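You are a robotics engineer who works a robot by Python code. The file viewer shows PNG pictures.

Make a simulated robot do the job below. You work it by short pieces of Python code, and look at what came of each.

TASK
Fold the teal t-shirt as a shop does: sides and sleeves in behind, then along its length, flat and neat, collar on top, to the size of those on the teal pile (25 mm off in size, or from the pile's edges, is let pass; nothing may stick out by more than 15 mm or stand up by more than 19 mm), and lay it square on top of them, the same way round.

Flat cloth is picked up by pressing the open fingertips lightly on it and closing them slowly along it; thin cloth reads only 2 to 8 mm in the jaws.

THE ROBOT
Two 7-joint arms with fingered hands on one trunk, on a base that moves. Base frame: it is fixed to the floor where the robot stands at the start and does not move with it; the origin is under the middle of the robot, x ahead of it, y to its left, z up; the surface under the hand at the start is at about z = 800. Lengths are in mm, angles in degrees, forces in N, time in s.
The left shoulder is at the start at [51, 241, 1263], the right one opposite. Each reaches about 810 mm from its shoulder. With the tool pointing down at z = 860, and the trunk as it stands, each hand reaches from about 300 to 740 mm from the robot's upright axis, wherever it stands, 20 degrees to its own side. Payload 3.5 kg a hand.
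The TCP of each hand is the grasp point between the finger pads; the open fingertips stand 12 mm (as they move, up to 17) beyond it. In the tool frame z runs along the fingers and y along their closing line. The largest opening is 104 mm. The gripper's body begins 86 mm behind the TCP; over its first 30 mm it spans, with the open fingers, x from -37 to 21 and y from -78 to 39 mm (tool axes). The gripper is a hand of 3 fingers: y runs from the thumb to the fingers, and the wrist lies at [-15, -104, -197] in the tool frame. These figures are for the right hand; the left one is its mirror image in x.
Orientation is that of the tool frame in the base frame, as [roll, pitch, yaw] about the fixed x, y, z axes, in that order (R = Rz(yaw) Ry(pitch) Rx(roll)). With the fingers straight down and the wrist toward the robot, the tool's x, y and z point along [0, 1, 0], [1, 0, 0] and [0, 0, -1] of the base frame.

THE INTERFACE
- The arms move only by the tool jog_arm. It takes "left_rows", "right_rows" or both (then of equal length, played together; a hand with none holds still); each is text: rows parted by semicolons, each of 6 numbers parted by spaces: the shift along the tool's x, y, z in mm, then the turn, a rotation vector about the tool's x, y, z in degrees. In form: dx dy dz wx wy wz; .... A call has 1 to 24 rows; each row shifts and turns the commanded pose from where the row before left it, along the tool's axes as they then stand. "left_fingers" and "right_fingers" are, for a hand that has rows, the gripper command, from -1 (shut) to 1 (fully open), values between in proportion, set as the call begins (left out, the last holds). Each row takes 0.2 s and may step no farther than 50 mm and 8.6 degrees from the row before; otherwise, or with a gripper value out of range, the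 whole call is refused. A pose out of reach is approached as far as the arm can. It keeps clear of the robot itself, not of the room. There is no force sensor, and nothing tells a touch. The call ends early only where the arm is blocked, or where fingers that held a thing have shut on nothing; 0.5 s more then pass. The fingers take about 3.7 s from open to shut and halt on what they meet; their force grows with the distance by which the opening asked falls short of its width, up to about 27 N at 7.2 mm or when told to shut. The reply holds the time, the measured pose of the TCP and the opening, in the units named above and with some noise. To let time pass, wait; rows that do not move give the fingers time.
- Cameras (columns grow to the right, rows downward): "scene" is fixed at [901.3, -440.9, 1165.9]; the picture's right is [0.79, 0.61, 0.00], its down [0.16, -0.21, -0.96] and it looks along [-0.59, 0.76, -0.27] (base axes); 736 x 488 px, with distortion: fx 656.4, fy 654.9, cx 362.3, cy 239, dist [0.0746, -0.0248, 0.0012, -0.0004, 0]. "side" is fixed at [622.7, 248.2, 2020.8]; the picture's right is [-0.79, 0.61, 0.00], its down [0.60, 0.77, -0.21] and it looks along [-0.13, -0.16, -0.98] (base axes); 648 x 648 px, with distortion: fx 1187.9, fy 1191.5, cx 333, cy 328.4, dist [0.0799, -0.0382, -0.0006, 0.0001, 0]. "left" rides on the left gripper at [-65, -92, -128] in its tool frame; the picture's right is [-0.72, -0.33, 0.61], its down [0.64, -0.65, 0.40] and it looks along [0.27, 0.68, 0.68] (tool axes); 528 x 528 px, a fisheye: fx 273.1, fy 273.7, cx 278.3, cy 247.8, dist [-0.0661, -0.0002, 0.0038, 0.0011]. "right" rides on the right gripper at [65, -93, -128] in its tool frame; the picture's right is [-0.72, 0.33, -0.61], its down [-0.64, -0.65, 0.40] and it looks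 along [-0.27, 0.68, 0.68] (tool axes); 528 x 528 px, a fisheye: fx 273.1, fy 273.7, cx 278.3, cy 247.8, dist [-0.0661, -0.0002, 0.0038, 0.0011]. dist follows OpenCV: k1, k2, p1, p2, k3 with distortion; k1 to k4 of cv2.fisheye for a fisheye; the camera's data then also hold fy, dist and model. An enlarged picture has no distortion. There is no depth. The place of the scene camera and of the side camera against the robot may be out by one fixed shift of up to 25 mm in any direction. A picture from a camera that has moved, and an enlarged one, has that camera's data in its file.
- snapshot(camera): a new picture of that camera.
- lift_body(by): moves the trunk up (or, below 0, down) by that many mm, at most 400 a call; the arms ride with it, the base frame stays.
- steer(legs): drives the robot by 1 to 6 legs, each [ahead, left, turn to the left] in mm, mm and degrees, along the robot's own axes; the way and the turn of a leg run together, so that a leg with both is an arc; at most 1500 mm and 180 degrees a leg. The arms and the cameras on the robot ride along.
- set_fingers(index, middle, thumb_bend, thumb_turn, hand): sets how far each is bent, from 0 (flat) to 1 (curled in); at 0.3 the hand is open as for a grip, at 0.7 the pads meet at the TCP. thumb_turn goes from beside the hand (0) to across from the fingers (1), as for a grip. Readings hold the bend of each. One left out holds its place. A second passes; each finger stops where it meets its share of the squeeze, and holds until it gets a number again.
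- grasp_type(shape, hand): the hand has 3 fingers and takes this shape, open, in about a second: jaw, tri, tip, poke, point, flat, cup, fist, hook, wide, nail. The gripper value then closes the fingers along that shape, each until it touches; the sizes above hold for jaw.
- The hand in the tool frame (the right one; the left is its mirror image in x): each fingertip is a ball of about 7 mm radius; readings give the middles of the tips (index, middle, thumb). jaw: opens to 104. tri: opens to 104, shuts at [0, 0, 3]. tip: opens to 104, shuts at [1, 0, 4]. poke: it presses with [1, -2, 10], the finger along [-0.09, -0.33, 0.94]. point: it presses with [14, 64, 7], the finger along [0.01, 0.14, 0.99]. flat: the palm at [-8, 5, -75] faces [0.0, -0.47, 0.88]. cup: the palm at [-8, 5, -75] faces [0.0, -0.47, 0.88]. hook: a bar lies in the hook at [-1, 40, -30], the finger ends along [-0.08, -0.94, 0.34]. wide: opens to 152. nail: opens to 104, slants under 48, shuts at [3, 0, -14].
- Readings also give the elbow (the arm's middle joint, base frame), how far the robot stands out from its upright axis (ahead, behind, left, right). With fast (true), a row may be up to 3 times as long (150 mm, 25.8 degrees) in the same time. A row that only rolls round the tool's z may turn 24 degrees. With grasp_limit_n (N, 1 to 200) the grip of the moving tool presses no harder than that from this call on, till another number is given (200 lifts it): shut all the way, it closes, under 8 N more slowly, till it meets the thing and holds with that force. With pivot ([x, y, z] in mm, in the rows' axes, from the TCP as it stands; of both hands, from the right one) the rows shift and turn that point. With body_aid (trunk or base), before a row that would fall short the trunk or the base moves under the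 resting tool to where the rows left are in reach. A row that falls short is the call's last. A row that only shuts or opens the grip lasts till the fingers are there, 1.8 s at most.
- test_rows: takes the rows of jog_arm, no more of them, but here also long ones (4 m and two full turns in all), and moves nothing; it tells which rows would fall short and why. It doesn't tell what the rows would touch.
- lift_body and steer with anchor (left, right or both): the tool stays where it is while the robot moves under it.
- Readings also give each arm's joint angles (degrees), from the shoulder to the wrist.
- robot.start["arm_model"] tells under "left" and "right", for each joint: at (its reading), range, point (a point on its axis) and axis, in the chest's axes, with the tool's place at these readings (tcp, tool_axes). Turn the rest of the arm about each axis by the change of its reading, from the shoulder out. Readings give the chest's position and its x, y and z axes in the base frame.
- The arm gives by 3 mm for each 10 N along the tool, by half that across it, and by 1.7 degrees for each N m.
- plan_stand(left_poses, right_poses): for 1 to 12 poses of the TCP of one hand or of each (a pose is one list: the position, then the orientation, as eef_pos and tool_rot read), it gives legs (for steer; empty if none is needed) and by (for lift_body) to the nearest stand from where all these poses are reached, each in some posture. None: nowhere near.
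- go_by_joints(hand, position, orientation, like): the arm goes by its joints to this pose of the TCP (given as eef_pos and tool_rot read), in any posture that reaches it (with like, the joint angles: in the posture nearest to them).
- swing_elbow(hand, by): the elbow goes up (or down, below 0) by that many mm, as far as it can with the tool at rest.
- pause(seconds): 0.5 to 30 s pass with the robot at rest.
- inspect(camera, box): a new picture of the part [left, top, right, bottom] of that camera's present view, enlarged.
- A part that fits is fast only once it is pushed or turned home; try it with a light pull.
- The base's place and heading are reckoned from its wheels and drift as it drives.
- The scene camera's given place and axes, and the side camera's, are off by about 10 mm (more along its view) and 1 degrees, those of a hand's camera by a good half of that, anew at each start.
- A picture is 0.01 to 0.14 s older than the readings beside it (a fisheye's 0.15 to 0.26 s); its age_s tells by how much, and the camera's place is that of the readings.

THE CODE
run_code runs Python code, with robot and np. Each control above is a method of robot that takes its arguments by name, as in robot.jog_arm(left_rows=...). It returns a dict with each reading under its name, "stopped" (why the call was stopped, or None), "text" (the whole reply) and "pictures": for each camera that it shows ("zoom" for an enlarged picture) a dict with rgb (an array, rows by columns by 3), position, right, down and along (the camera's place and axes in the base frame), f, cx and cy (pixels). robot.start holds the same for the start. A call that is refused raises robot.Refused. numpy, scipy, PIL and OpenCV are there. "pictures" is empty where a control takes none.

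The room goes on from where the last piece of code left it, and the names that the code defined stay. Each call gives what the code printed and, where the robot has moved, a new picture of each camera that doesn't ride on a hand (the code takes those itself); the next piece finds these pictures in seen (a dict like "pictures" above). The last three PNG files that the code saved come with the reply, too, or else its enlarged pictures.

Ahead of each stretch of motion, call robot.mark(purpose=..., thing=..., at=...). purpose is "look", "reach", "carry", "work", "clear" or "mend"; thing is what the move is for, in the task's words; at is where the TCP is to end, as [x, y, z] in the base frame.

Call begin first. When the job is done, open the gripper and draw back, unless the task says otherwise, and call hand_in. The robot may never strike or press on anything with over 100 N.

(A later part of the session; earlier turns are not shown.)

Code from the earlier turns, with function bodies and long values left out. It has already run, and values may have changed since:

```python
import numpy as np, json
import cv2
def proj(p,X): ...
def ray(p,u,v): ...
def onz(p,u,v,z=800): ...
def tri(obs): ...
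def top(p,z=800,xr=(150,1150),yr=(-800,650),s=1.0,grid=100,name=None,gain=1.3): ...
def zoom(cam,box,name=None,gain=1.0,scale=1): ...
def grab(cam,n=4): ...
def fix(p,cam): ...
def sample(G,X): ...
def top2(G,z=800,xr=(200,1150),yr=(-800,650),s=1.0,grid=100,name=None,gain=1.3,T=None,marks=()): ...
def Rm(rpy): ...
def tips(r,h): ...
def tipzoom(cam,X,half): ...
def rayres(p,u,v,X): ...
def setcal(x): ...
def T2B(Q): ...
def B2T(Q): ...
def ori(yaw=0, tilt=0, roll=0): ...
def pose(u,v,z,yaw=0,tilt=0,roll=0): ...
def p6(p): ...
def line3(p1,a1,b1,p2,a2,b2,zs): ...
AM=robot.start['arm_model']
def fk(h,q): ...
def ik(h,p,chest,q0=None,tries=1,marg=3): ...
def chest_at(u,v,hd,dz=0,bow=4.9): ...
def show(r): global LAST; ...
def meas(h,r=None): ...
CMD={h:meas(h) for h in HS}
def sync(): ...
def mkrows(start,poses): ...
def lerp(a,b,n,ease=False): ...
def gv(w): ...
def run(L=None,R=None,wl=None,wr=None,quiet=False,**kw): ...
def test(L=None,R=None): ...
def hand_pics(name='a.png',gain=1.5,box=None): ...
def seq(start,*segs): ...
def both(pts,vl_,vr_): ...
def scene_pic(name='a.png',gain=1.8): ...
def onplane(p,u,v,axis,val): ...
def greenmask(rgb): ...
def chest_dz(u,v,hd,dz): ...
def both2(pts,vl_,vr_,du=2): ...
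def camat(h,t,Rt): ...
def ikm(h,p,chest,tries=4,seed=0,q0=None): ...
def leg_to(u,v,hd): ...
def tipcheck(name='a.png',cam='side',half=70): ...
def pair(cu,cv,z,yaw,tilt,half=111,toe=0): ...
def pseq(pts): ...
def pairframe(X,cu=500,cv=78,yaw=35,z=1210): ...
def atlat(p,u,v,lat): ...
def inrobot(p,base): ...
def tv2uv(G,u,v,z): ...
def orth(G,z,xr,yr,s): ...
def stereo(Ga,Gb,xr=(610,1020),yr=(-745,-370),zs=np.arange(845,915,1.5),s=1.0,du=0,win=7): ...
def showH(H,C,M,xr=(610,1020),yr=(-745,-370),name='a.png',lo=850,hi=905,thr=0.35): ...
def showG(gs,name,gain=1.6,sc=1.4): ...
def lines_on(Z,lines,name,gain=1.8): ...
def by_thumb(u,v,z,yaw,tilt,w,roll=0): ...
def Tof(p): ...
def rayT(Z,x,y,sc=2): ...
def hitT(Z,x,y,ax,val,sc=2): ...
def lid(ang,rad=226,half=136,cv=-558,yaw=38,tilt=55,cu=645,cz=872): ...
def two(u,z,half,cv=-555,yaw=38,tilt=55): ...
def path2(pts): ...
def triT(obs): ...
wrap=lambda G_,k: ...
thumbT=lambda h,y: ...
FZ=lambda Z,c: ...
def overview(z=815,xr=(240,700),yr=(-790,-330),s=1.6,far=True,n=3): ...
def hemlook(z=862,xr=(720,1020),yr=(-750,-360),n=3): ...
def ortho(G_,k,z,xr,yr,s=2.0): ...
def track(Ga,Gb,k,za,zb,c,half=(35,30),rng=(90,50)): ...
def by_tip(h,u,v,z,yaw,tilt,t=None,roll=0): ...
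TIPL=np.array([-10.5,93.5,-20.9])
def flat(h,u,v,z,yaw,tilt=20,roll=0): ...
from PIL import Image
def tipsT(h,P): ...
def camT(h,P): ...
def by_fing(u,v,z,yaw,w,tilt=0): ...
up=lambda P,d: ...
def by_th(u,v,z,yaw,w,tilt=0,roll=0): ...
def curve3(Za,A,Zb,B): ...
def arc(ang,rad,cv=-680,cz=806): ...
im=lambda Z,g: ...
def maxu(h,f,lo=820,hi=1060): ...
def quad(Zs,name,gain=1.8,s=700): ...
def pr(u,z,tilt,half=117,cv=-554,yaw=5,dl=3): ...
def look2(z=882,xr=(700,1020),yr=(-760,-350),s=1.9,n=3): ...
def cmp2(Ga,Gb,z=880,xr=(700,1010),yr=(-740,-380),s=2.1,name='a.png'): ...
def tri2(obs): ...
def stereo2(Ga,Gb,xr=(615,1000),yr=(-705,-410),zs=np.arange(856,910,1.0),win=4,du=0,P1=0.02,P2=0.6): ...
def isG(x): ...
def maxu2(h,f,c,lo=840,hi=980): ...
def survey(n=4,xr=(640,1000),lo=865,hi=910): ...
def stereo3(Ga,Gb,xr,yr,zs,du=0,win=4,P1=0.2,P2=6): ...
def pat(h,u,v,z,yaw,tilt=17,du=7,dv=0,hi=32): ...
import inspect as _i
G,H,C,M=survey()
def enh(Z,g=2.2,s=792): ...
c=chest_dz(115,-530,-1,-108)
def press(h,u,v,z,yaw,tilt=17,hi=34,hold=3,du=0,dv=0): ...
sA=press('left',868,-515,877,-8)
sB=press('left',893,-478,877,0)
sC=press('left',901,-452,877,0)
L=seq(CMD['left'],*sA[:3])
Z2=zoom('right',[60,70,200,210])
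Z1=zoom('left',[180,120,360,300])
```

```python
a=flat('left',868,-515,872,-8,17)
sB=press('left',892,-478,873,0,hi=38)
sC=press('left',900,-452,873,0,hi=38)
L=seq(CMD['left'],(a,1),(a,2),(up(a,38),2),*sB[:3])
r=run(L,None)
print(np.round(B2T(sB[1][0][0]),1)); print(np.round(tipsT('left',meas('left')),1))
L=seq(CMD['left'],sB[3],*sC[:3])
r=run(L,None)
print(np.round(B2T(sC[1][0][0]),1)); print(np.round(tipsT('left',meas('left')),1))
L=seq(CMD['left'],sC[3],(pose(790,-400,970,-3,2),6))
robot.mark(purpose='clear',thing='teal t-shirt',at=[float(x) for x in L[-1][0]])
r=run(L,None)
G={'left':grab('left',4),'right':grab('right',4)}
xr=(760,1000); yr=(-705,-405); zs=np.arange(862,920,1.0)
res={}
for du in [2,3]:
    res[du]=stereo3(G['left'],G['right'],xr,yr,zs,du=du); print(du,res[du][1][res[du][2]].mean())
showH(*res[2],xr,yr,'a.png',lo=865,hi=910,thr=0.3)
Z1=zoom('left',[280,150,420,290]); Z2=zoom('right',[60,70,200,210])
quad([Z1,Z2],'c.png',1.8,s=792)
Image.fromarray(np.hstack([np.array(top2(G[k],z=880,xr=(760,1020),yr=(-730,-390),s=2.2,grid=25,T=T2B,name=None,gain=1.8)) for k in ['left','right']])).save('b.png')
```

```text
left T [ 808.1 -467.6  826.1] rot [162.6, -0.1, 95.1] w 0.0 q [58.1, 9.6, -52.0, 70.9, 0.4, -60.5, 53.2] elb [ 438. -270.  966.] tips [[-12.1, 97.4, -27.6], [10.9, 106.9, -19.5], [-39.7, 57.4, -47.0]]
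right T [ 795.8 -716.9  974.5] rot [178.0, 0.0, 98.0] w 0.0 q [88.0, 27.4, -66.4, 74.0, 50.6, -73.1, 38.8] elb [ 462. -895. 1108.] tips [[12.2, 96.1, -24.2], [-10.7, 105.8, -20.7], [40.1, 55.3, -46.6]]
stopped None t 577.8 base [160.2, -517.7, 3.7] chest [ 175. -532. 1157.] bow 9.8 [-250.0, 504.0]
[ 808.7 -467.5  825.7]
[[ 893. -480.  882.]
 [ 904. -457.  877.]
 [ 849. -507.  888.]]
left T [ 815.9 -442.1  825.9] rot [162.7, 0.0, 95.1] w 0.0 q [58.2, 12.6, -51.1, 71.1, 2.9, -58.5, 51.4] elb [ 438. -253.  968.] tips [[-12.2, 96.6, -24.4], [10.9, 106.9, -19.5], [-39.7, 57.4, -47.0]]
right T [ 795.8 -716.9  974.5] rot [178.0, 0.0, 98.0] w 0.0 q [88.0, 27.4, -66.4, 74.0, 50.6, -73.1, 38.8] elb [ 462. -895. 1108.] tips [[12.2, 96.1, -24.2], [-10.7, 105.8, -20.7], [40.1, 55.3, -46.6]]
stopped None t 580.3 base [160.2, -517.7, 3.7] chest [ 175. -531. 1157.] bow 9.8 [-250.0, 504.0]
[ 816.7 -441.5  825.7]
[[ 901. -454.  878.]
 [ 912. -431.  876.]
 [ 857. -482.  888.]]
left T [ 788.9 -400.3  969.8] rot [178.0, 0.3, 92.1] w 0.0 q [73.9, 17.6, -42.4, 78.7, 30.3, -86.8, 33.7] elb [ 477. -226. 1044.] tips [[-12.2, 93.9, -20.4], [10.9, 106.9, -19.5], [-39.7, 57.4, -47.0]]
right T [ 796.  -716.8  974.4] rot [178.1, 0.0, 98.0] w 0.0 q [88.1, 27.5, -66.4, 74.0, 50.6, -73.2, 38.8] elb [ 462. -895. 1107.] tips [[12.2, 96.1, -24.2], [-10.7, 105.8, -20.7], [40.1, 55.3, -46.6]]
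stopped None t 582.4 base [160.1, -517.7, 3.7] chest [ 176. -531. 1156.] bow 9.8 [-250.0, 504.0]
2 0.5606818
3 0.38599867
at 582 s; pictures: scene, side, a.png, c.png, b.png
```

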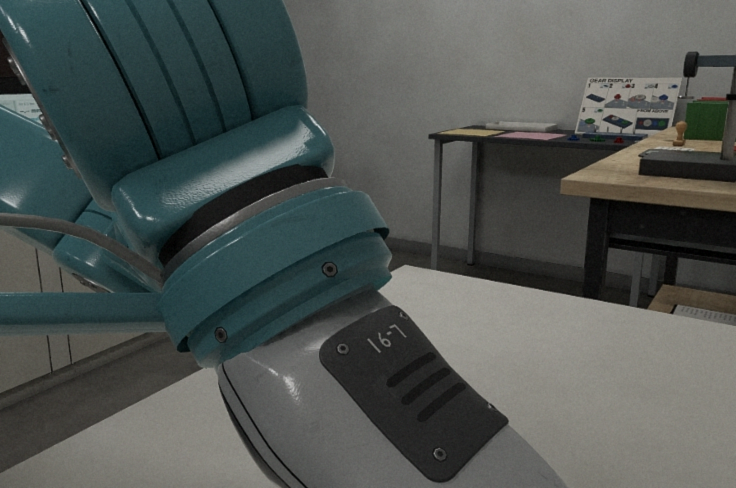

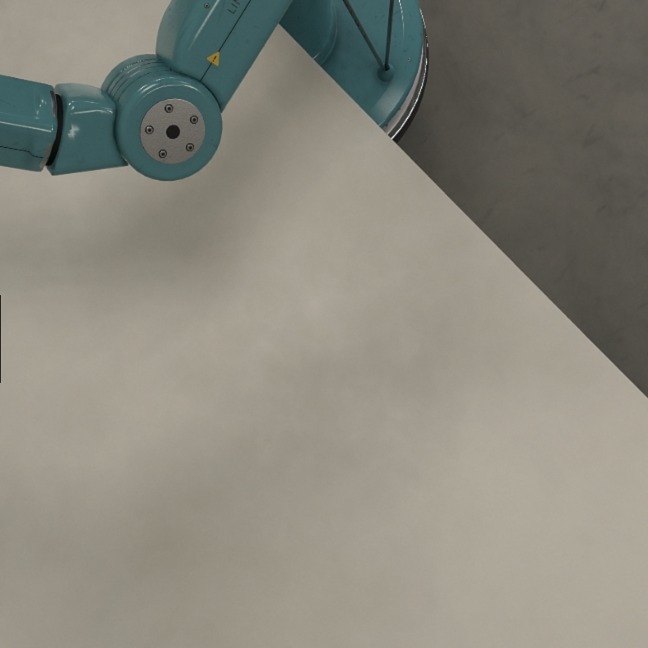

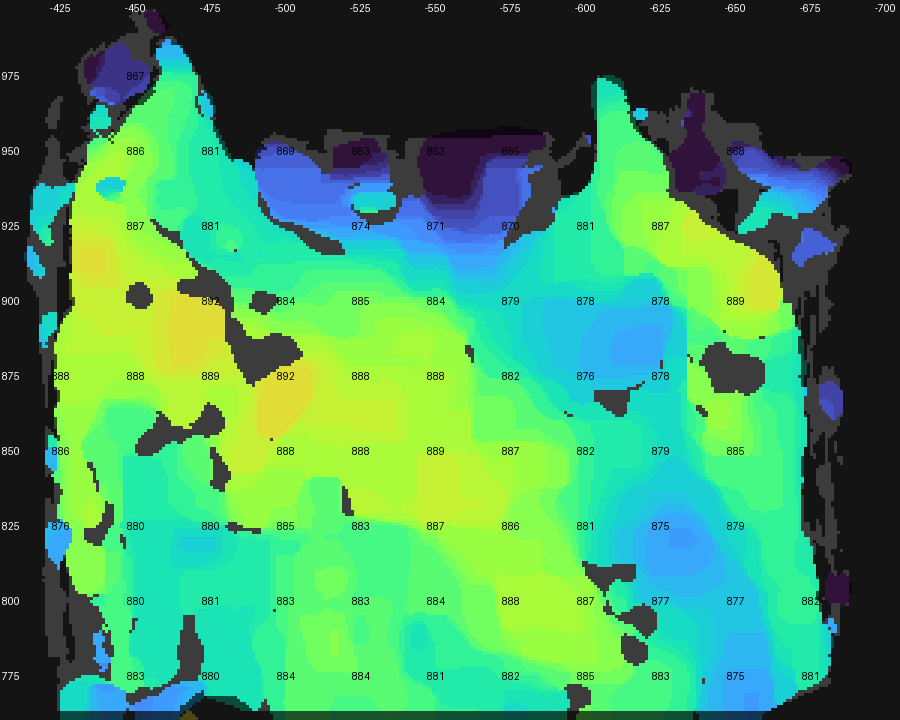

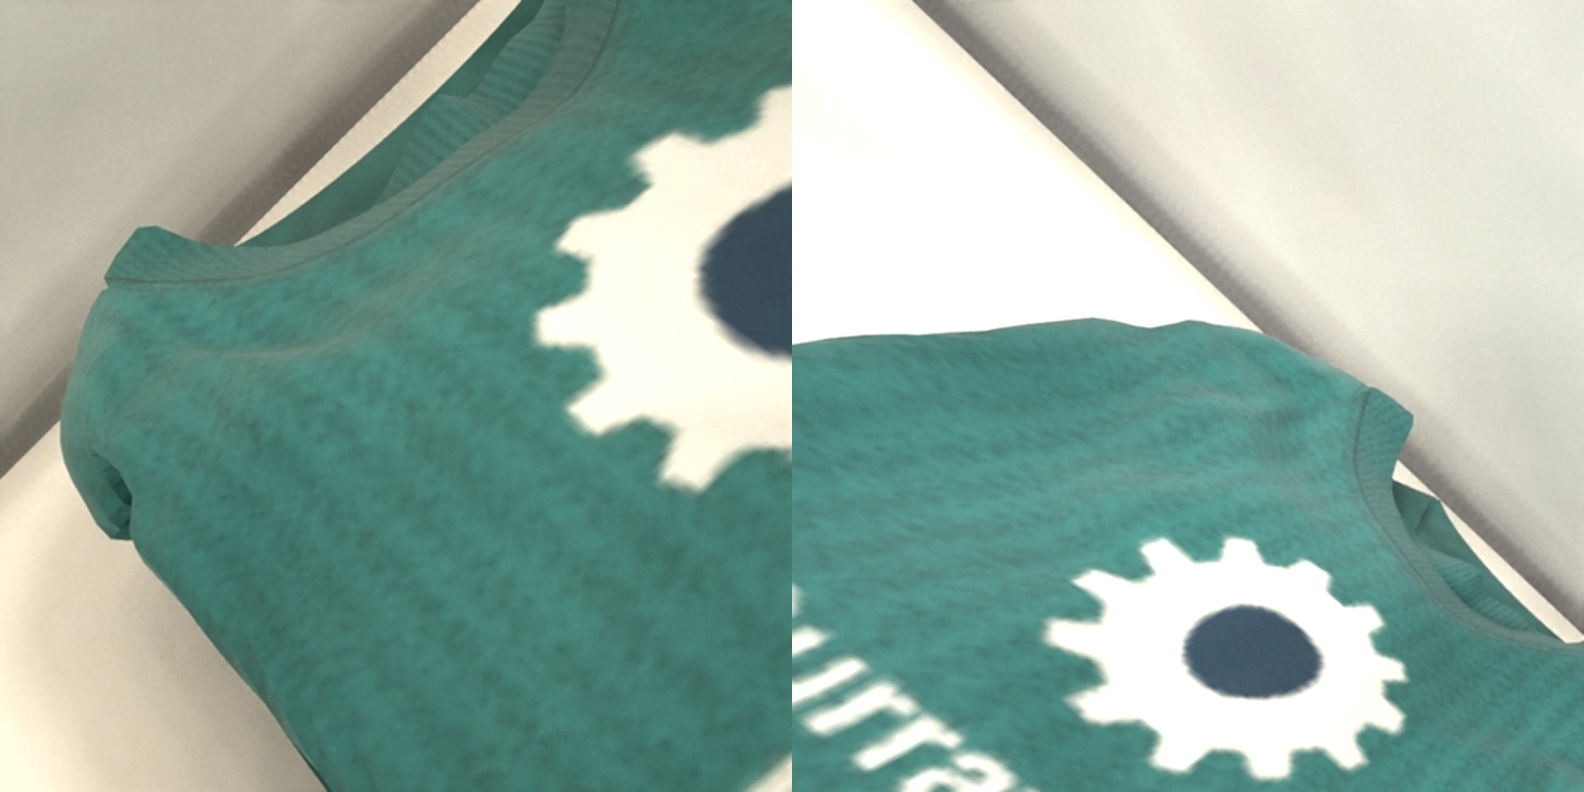

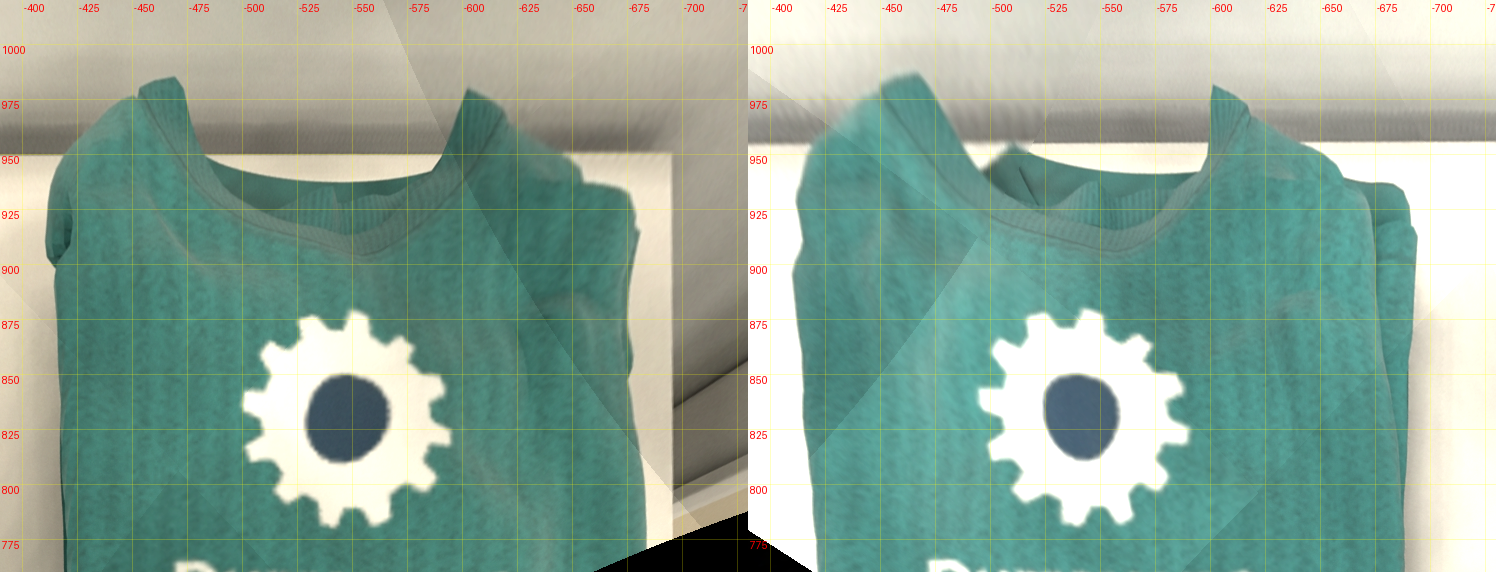

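```python
G_r1=G
PL=pose(650,-375,965,-5,0); PR=pose(650,-735,965,5,0)
L=seq(CMD['left'],(PL,5)); R=seq(CMD['right'],(PR,5))
test(L,R)
robot.mark(purpose='look',thing='teal t-shirt (near fold)',at=[float(x) for x in PL[0]])
r=run(L,R)
G={'left':grab('left',4),'right':grab('right',4)}
showG([G],'a.png',gain=1.6,sc=1.5)
xr=(610,1000); yr=(-715,-395); zs=np.arange(855,920,1.0)
sc={du:np.nanmean(stereo2(G['left'],G['right'],(680,860),(-640,-480),np.arange(870,900,1.0),du=du)[1]) for du in [0,1,2,3,4]}
print(sc); du=max(sc,key=sc.get)
Hn,Cn,Mn=stereo3(G['left'],G['right'],xr,yr,zs,du=du)
showH(Hn,Cn,Mn,xr,yr,'c.png',lo=865,hi=910,thr=0.3)
Image.fromarray(np.hstack([np.array(top2(G[k],z=880,xr=(600,1020),yr=(-730,-390),s=2.2,grid=25,T=T2B,name=None,gain=1.8)) for k in ['left','right']])).save('b.png')
```

```text
every row is in reach
left fingertips at the last pose, as now bent (base frame): [[775.0, -327.0, 986.0], [788.0, -304.0, 985.0], [738.0, -355.0, 1012.0]]
right fingertips at the last pose, as now bent (base frame): [[808.0, -646.0, 989.0], [821.0, -667.0, 985.0], [763.0, -626.0, 1012.0]]
left T [ 650.  -375.2  963.8] rot [180.0, 0.2, 90.4] w 0.0 q [60.3, 31.3, -38.5, 117.4, 35.7, -103.9, 45.4] elb [ 426. -156. 1001.] tips [[-12.2, 93.9, -20.4], [10.4, 105.7, -18.9], [-39.7, 57.4, -47.0]]
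right T [ 651.2 -736.9  964.1] rot [179.8, -0.2, 100.0] w 0.0 q [80.5, 48.4, -64.7, 115.4, 52.3, -83.4, 54.8] elb [ 396. -986. 1093.] tips [[12.2, 96.1, -24.2], [-10.7, 105.8, -20.7], [40.1, 55.3, -46.6]]
stopped None t 584.0 base [160.2, -517.7, 3.7] chest [ 176. -531. 1157.] bow 9.8 [-250.0, 504.0]
{0: np.float32(0.42079097), 1: np.float32(0.50548667), 2: np.float32(0.6342429), 3: np.float32(0.7077295), 4: np.float32(0.653683)}
at 584 s; pictures: scene, side, a.png, c.png, b.png
```

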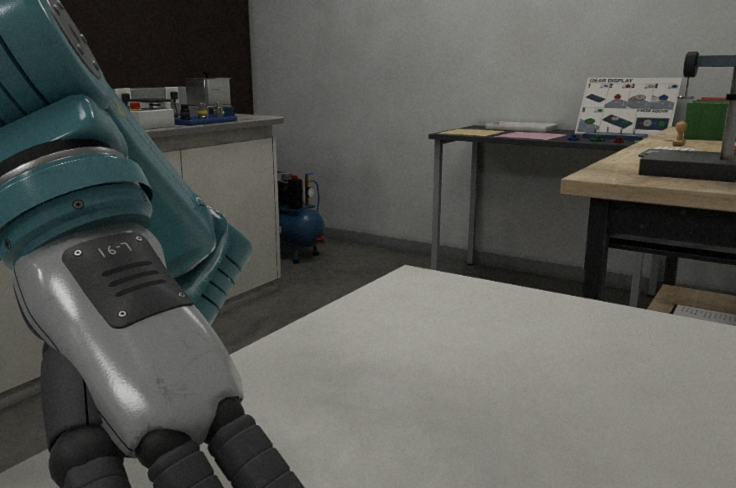

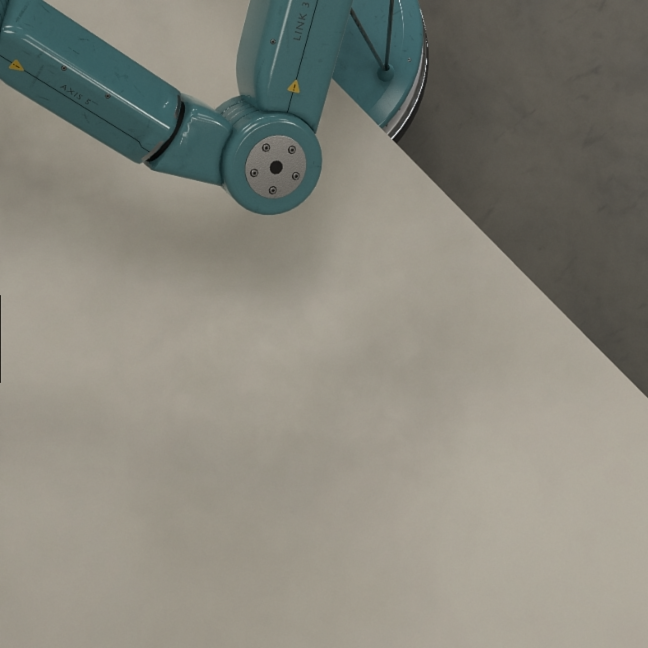

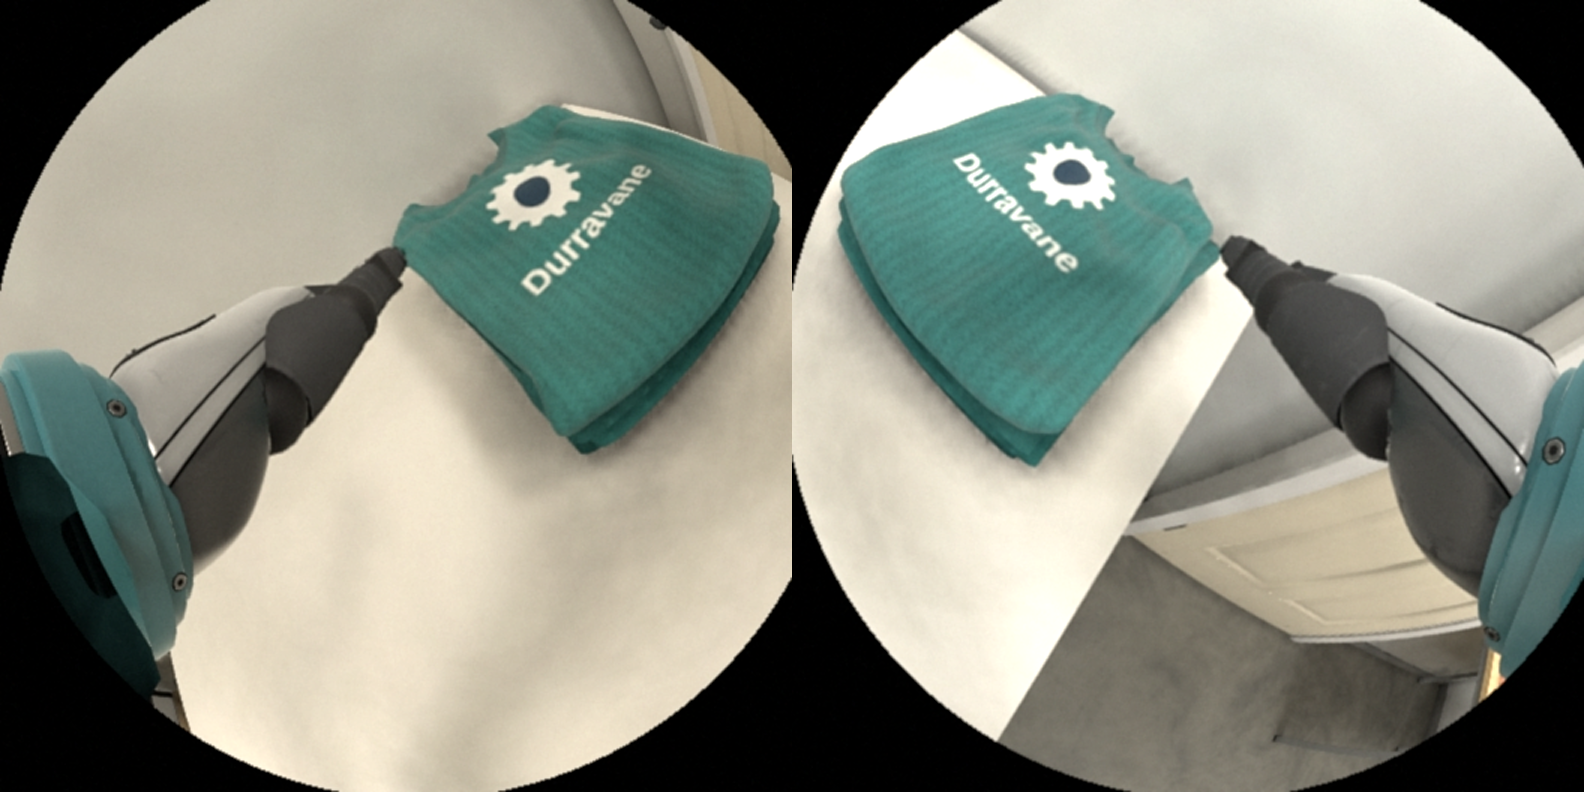

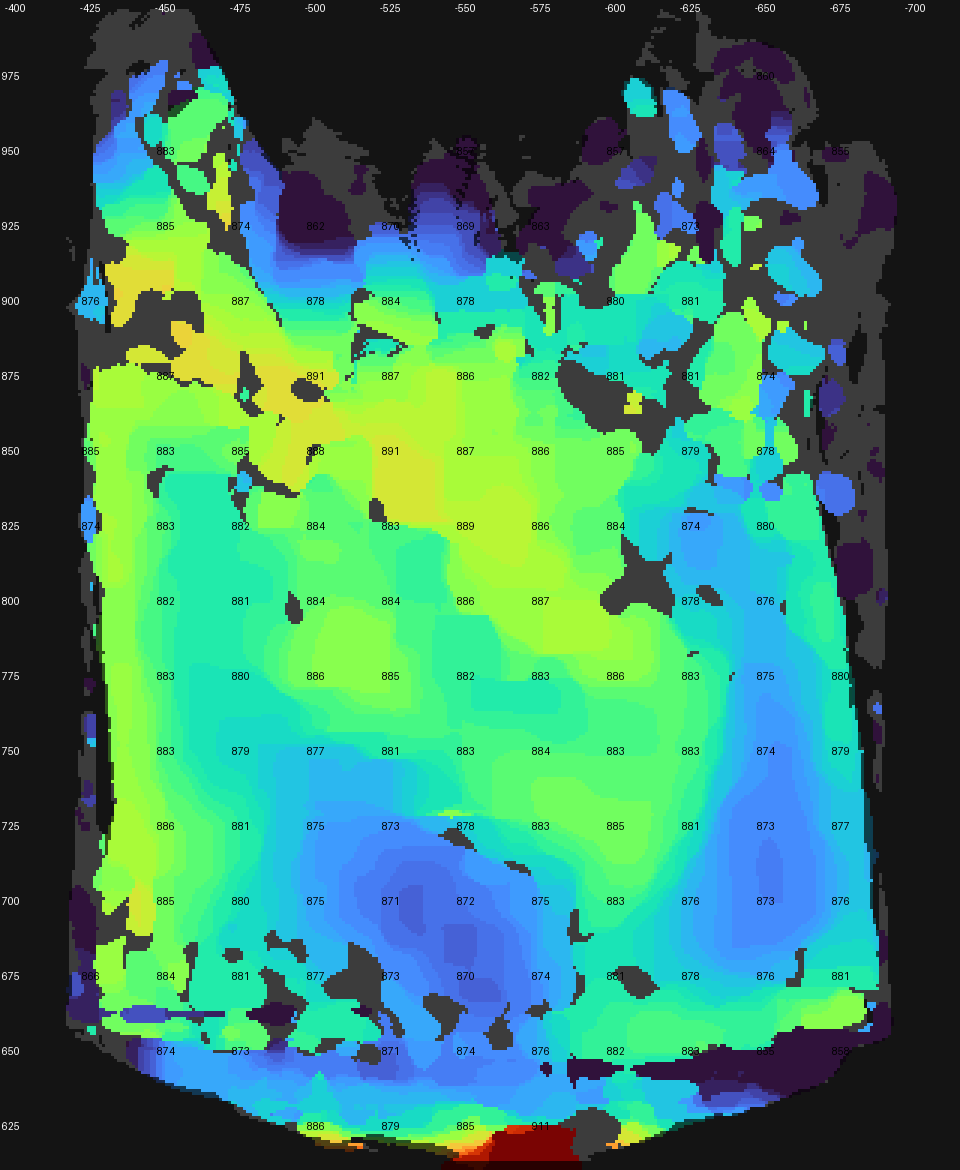

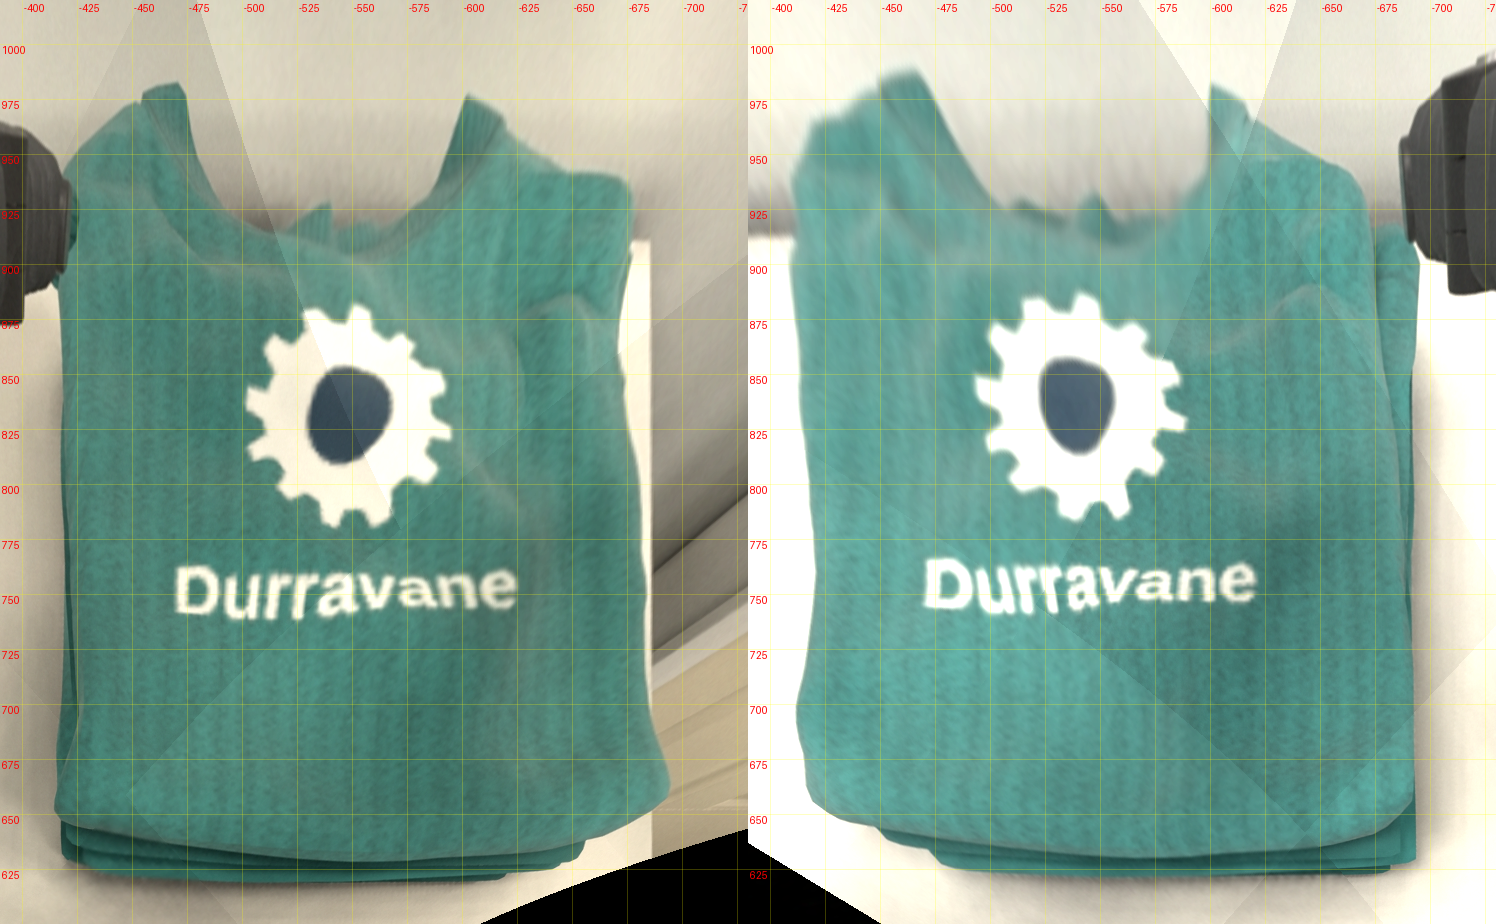

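```python
G_r2=G
Hf,Cf,Mf=stereo3(G_r1['left'],G_r1['right'],xr,yr,zs,du=2)
uu=xr[1]-np.arange(Hf.shape[0])[:,None]+0*Hf
okf=Mf&(Cf>0.4)&(uu>785); okn=Mn&(Cn>0.4)&(uu<880)&(uu>655)
Hm=np.where(okf&okn,(Hf+Hn)/2,np.where(okf,Hf,Hn)); ok=okf|okn
showH(Hm,ok*1.0,ok,xr,yr,'a.png',lo=876,hi=896,thr=0.5)
print(np.percentile(Hm[ok],[5,10,25,50,75,90,95,99,99.8]))
Za=zoom('left',[330,230,430,330]); Zb=zoom('right',[110,230,210,330])
quad([Za,Zb],'b.png',1.9,s=792)
```

```text
[870. 873. 877. 882. 885. 888. 889. 892. 892.]
at 584 s; pictures: a.png, b.png
```

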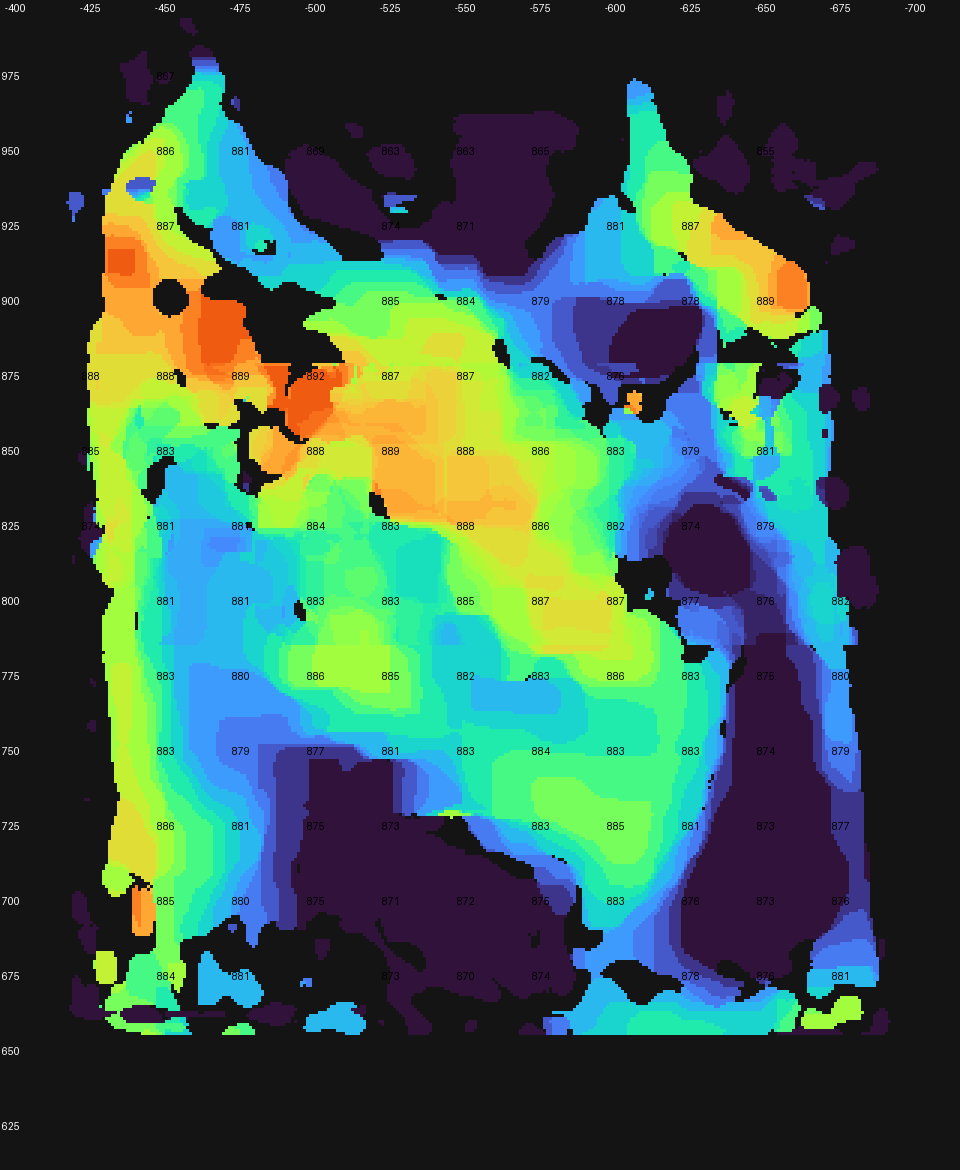

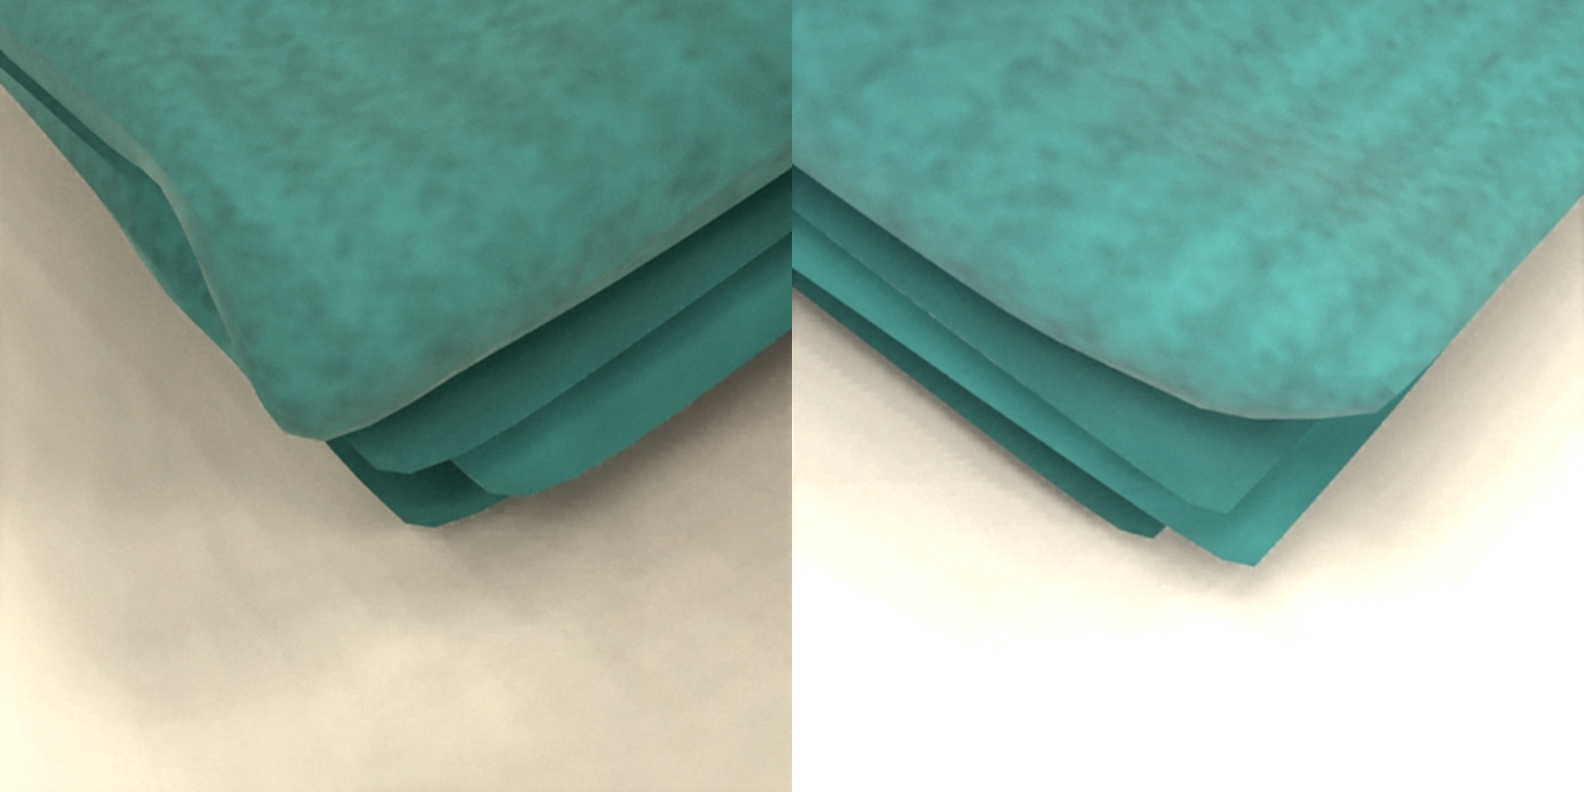

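```python
def press2(h,u,v,z,yaw,n0,tilt=17,hi=36):
    a=flat(h,u,v,z,yaw,tilt)
    return [(up(a,hi),n0),(a,3),(a,3),(up(a,hi),2)]
L1=seq(CMD['left'],*press2('left',699,-459,871,0,7))
R1=seq(CMD['right'],*press2('right',916,-637,870,0,7))
print(len(L1),len(R1)); test(L1,R1)
print(min(np.linalg.norm(camT('left',a)-camT('right',b)) for a,b in zip(L1,R1)))
for P in L1[:8]: print(np.round(tipsT('left',P)).tolist(),camT('left',P))
for P in R1[:8]: print(np.round(tipsT('right',P)).tolist(),camT('right',P))
```

```text
15 15
every row is in reach
left fingertips at the last pose, as now bent (base frame): [[738.0, -396.0, 907.0], [748.0, -372.0, 909.0], [698.0, -428.0, 921.0]]
right fingertips at the last pose, as now bent (base frame): [[973.0, -552.0, 909.0], [986.0, -574.0, 908.0], [926.0, -528.0, 920.0]]
191.55155963865187
[[737.0, -405.0, 974.0], [750.0, -383.0, 973.0], [697.0, -429.0, 999.0]] [ 543. -443. 1074.]
[[731.0, -414.0, 963.0], [744.0, -392.0, 963.0], [691.0, -439.0, 986.0]] [ 534. -455. 1054.]
[[725.0, -423.0, 952.0], [738.0, -401.0, 952.0], [684.0, -449.0, 974.0]] [ 525. -466. 1035.]
[[719.0, -433.0, 941.0], [732.0, -410.0, 941.0], [678.0, -459.0, 961.0]] [ 516. -478. 1015.]
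[[713.0, -442.0, 929.0], [725.0, -420.0, 931.0], [671.0, -468.0, 948.0]] [ 507. -490.  995.]
[[706.0, -451.0, 918.0], [718.0, -429.0, 920.0], [664.0, -478.0, 935.0]] [ 499. -502.  975.]
[[700.0, -461.0, 907.0], [711.0, -438.0, 909.0], [657.0, -488.0, 921.0]] [ 490. -514.  955.]
[[700.0, -461.0, 895.0], [711.0, -438.0, 897.0], [657.0, -488.0, 909.0]] [ 490. -514.  943.]
[[770.0, -703.0, 978.0], [781.0, -725.0, 975.0], [726.0, -678.0, 999.0]] [ 574. -665. 1074.]
[[795.0, -692.0, 967.0], [806.0, -714.0, 964.0], [751.0, -667.0, 986.0]] [ 596. -651. 1054.]
[[820.0, -681.0, 956.0], [831.0, -703.0, 953.0], [775.0, -655.0, 973.0]] [ 618. -638. 1035.]
[[845.0, -669.0, 944.0], [856.0, -692.0, 943.0], [800.0, -643.0, 959.0]] [ 640. -624. 1015.]
[[869.0, -658.0, 933.0], [880.0, -681.0, 932.0], [824.0, -631.0, 946.0]] [ 662. -610.  995.]
[[893.0, -647.0, 921.0], [904.0, -669.0, 921.0], [848.0, -619.0, 933.0]] [ 685. -596.  974.]
[[918.0, -635.0, 910.0], [928.0, -658.0, 909.0], [872.0, -607.0, 919.0]] [ 707. -582.  954.]
[[918.0, -635.0, 898.0], [928.0, -658.0, 897.0], [872.0, -607.0, 907.0]] [ 707. -582.  942.]
at 584 s; pictures: scene, side
```

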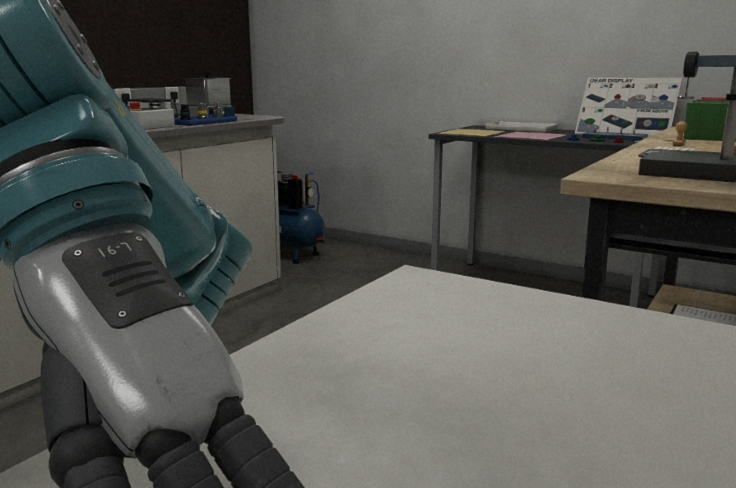

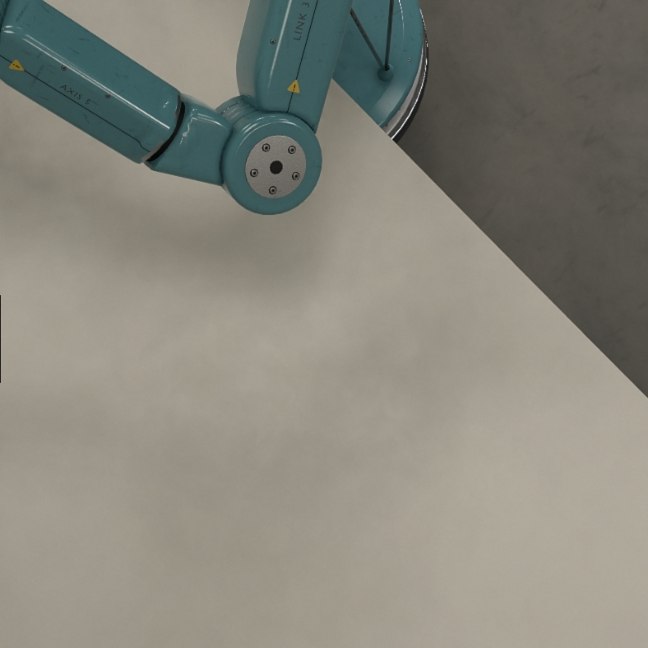

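```python
L1=seq(CMD['left'],*press2('left',699,-459,872,0,7))
R1=seq(CMD['right'],*press2('right',911,-636,871,0,7))
s2=press2('left',846,-540,872,-8,7); s3=press2('left',873,-500,870,-5,2); s4=press2('left',895,-470,870,0,2); s5=press2('left',908,-457,870,0,2)
L2=seq(L1[-1],*s2); R2=seq(R1[-1],(pose(795,-715,975,3,2),5),(pose(795,-715,975,3,2),len(L2)-5))
print(min(np.linalg.norm(camT('left',a)-camT('right',b)) for a,b in zip(L2,R2)))
robot.mark(purpose='work',thing='teal t-shirt (press flat)',at=[float(x) for x in L1[10][0]])
r=run(L1,R1,quiet=True)
if not r['stopped']:
    robot.mark(purpose='work',thing='teal t-shirt (press flat)',at=[float(x) for x in s5[1][0][0]])
    r=run(L2,R2,quiet=True)
if not r['stopped']:
    L3=seq(CMD['left'],*s3,*s4); r=run(L3,None,quiet=True)
if not r['stopped']:
    L4=seq(CMD['left'],*s5); r=run(L4,None,quiet=True)
    L5=seq(CMD['left'],(pose(790,-400,970,-3,2),6))
    robot.mark(purpose='clear',thing='teal t-shirt',at=[float(x) for x in L5[-1][0]])
    r=run(L5,None)
G={'left':grab('left',4),'right':grab('right',4)}
xr=(760,1000); yr=(-705,-405); zs=np.arange(862,920,1.0)
res={}
for du in [1,2,3]:
    res[du]=stereo3(G['left'],G['right'],xr,yr,zs,du=du); print(du,res[du][1][res[du][2]].mean())
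du=max(res,key=lambda k:res[k][1][res[k][2]].mean())
showH(*res[du],xr,yr,'a.png',lo=876,hi=896,thr=0.3)
Z1=zoom('left',[280,150,420,290]); Z2=zoom('right',[60,70,200,210])
quad([Z1,Z2],'c.png',1.8,s=792)
Image.fromarray(np.hstack([np.array(top2(G[k],z=880,xr=(600,1020),yr=(-730,-390),s=2.2,grid=25,T=T2B,name=None,gain=1.8)) for k in ['left','right']])).save('b.png')
```

```text
181.12150617748296
left T [ 790.4 -400.3  969.4] rot [177.7, 0.2, 92.4] w 96.0 q [75.9, 19.3, -46.4, 78.6, 32.8, -85.3, 36.4] elb [ 478. -219. 1052.] tips [[-12.9, 96.1, -25.5], [10.5, 106.4, -18.7], [-39.7, 57.4, -47.0]]
right T [ 796.3 -717.1  974.2] rot [178.0, 0.2, 97.9] w 0.0 q [88.7, 27.6, -67.4, 74.1, 51.0, -72.9, 39.3] elb [ 463. -895. 1109.] tips [[11.6, 96.7, -24.5], [-11.0, 105.3, -18.1], [40.1, 55.3, -46.6]]
stopped None t 599.9 base [160.1, -517.7, 3.7] chest [ 176. -532. 1156.] bow 9.9 [-250.0, 504.0]
1 0.62408817
2 0.55874324
3 0.41526267
at 600 s; pictures: scene, side, a.png, c.png, b.png
```

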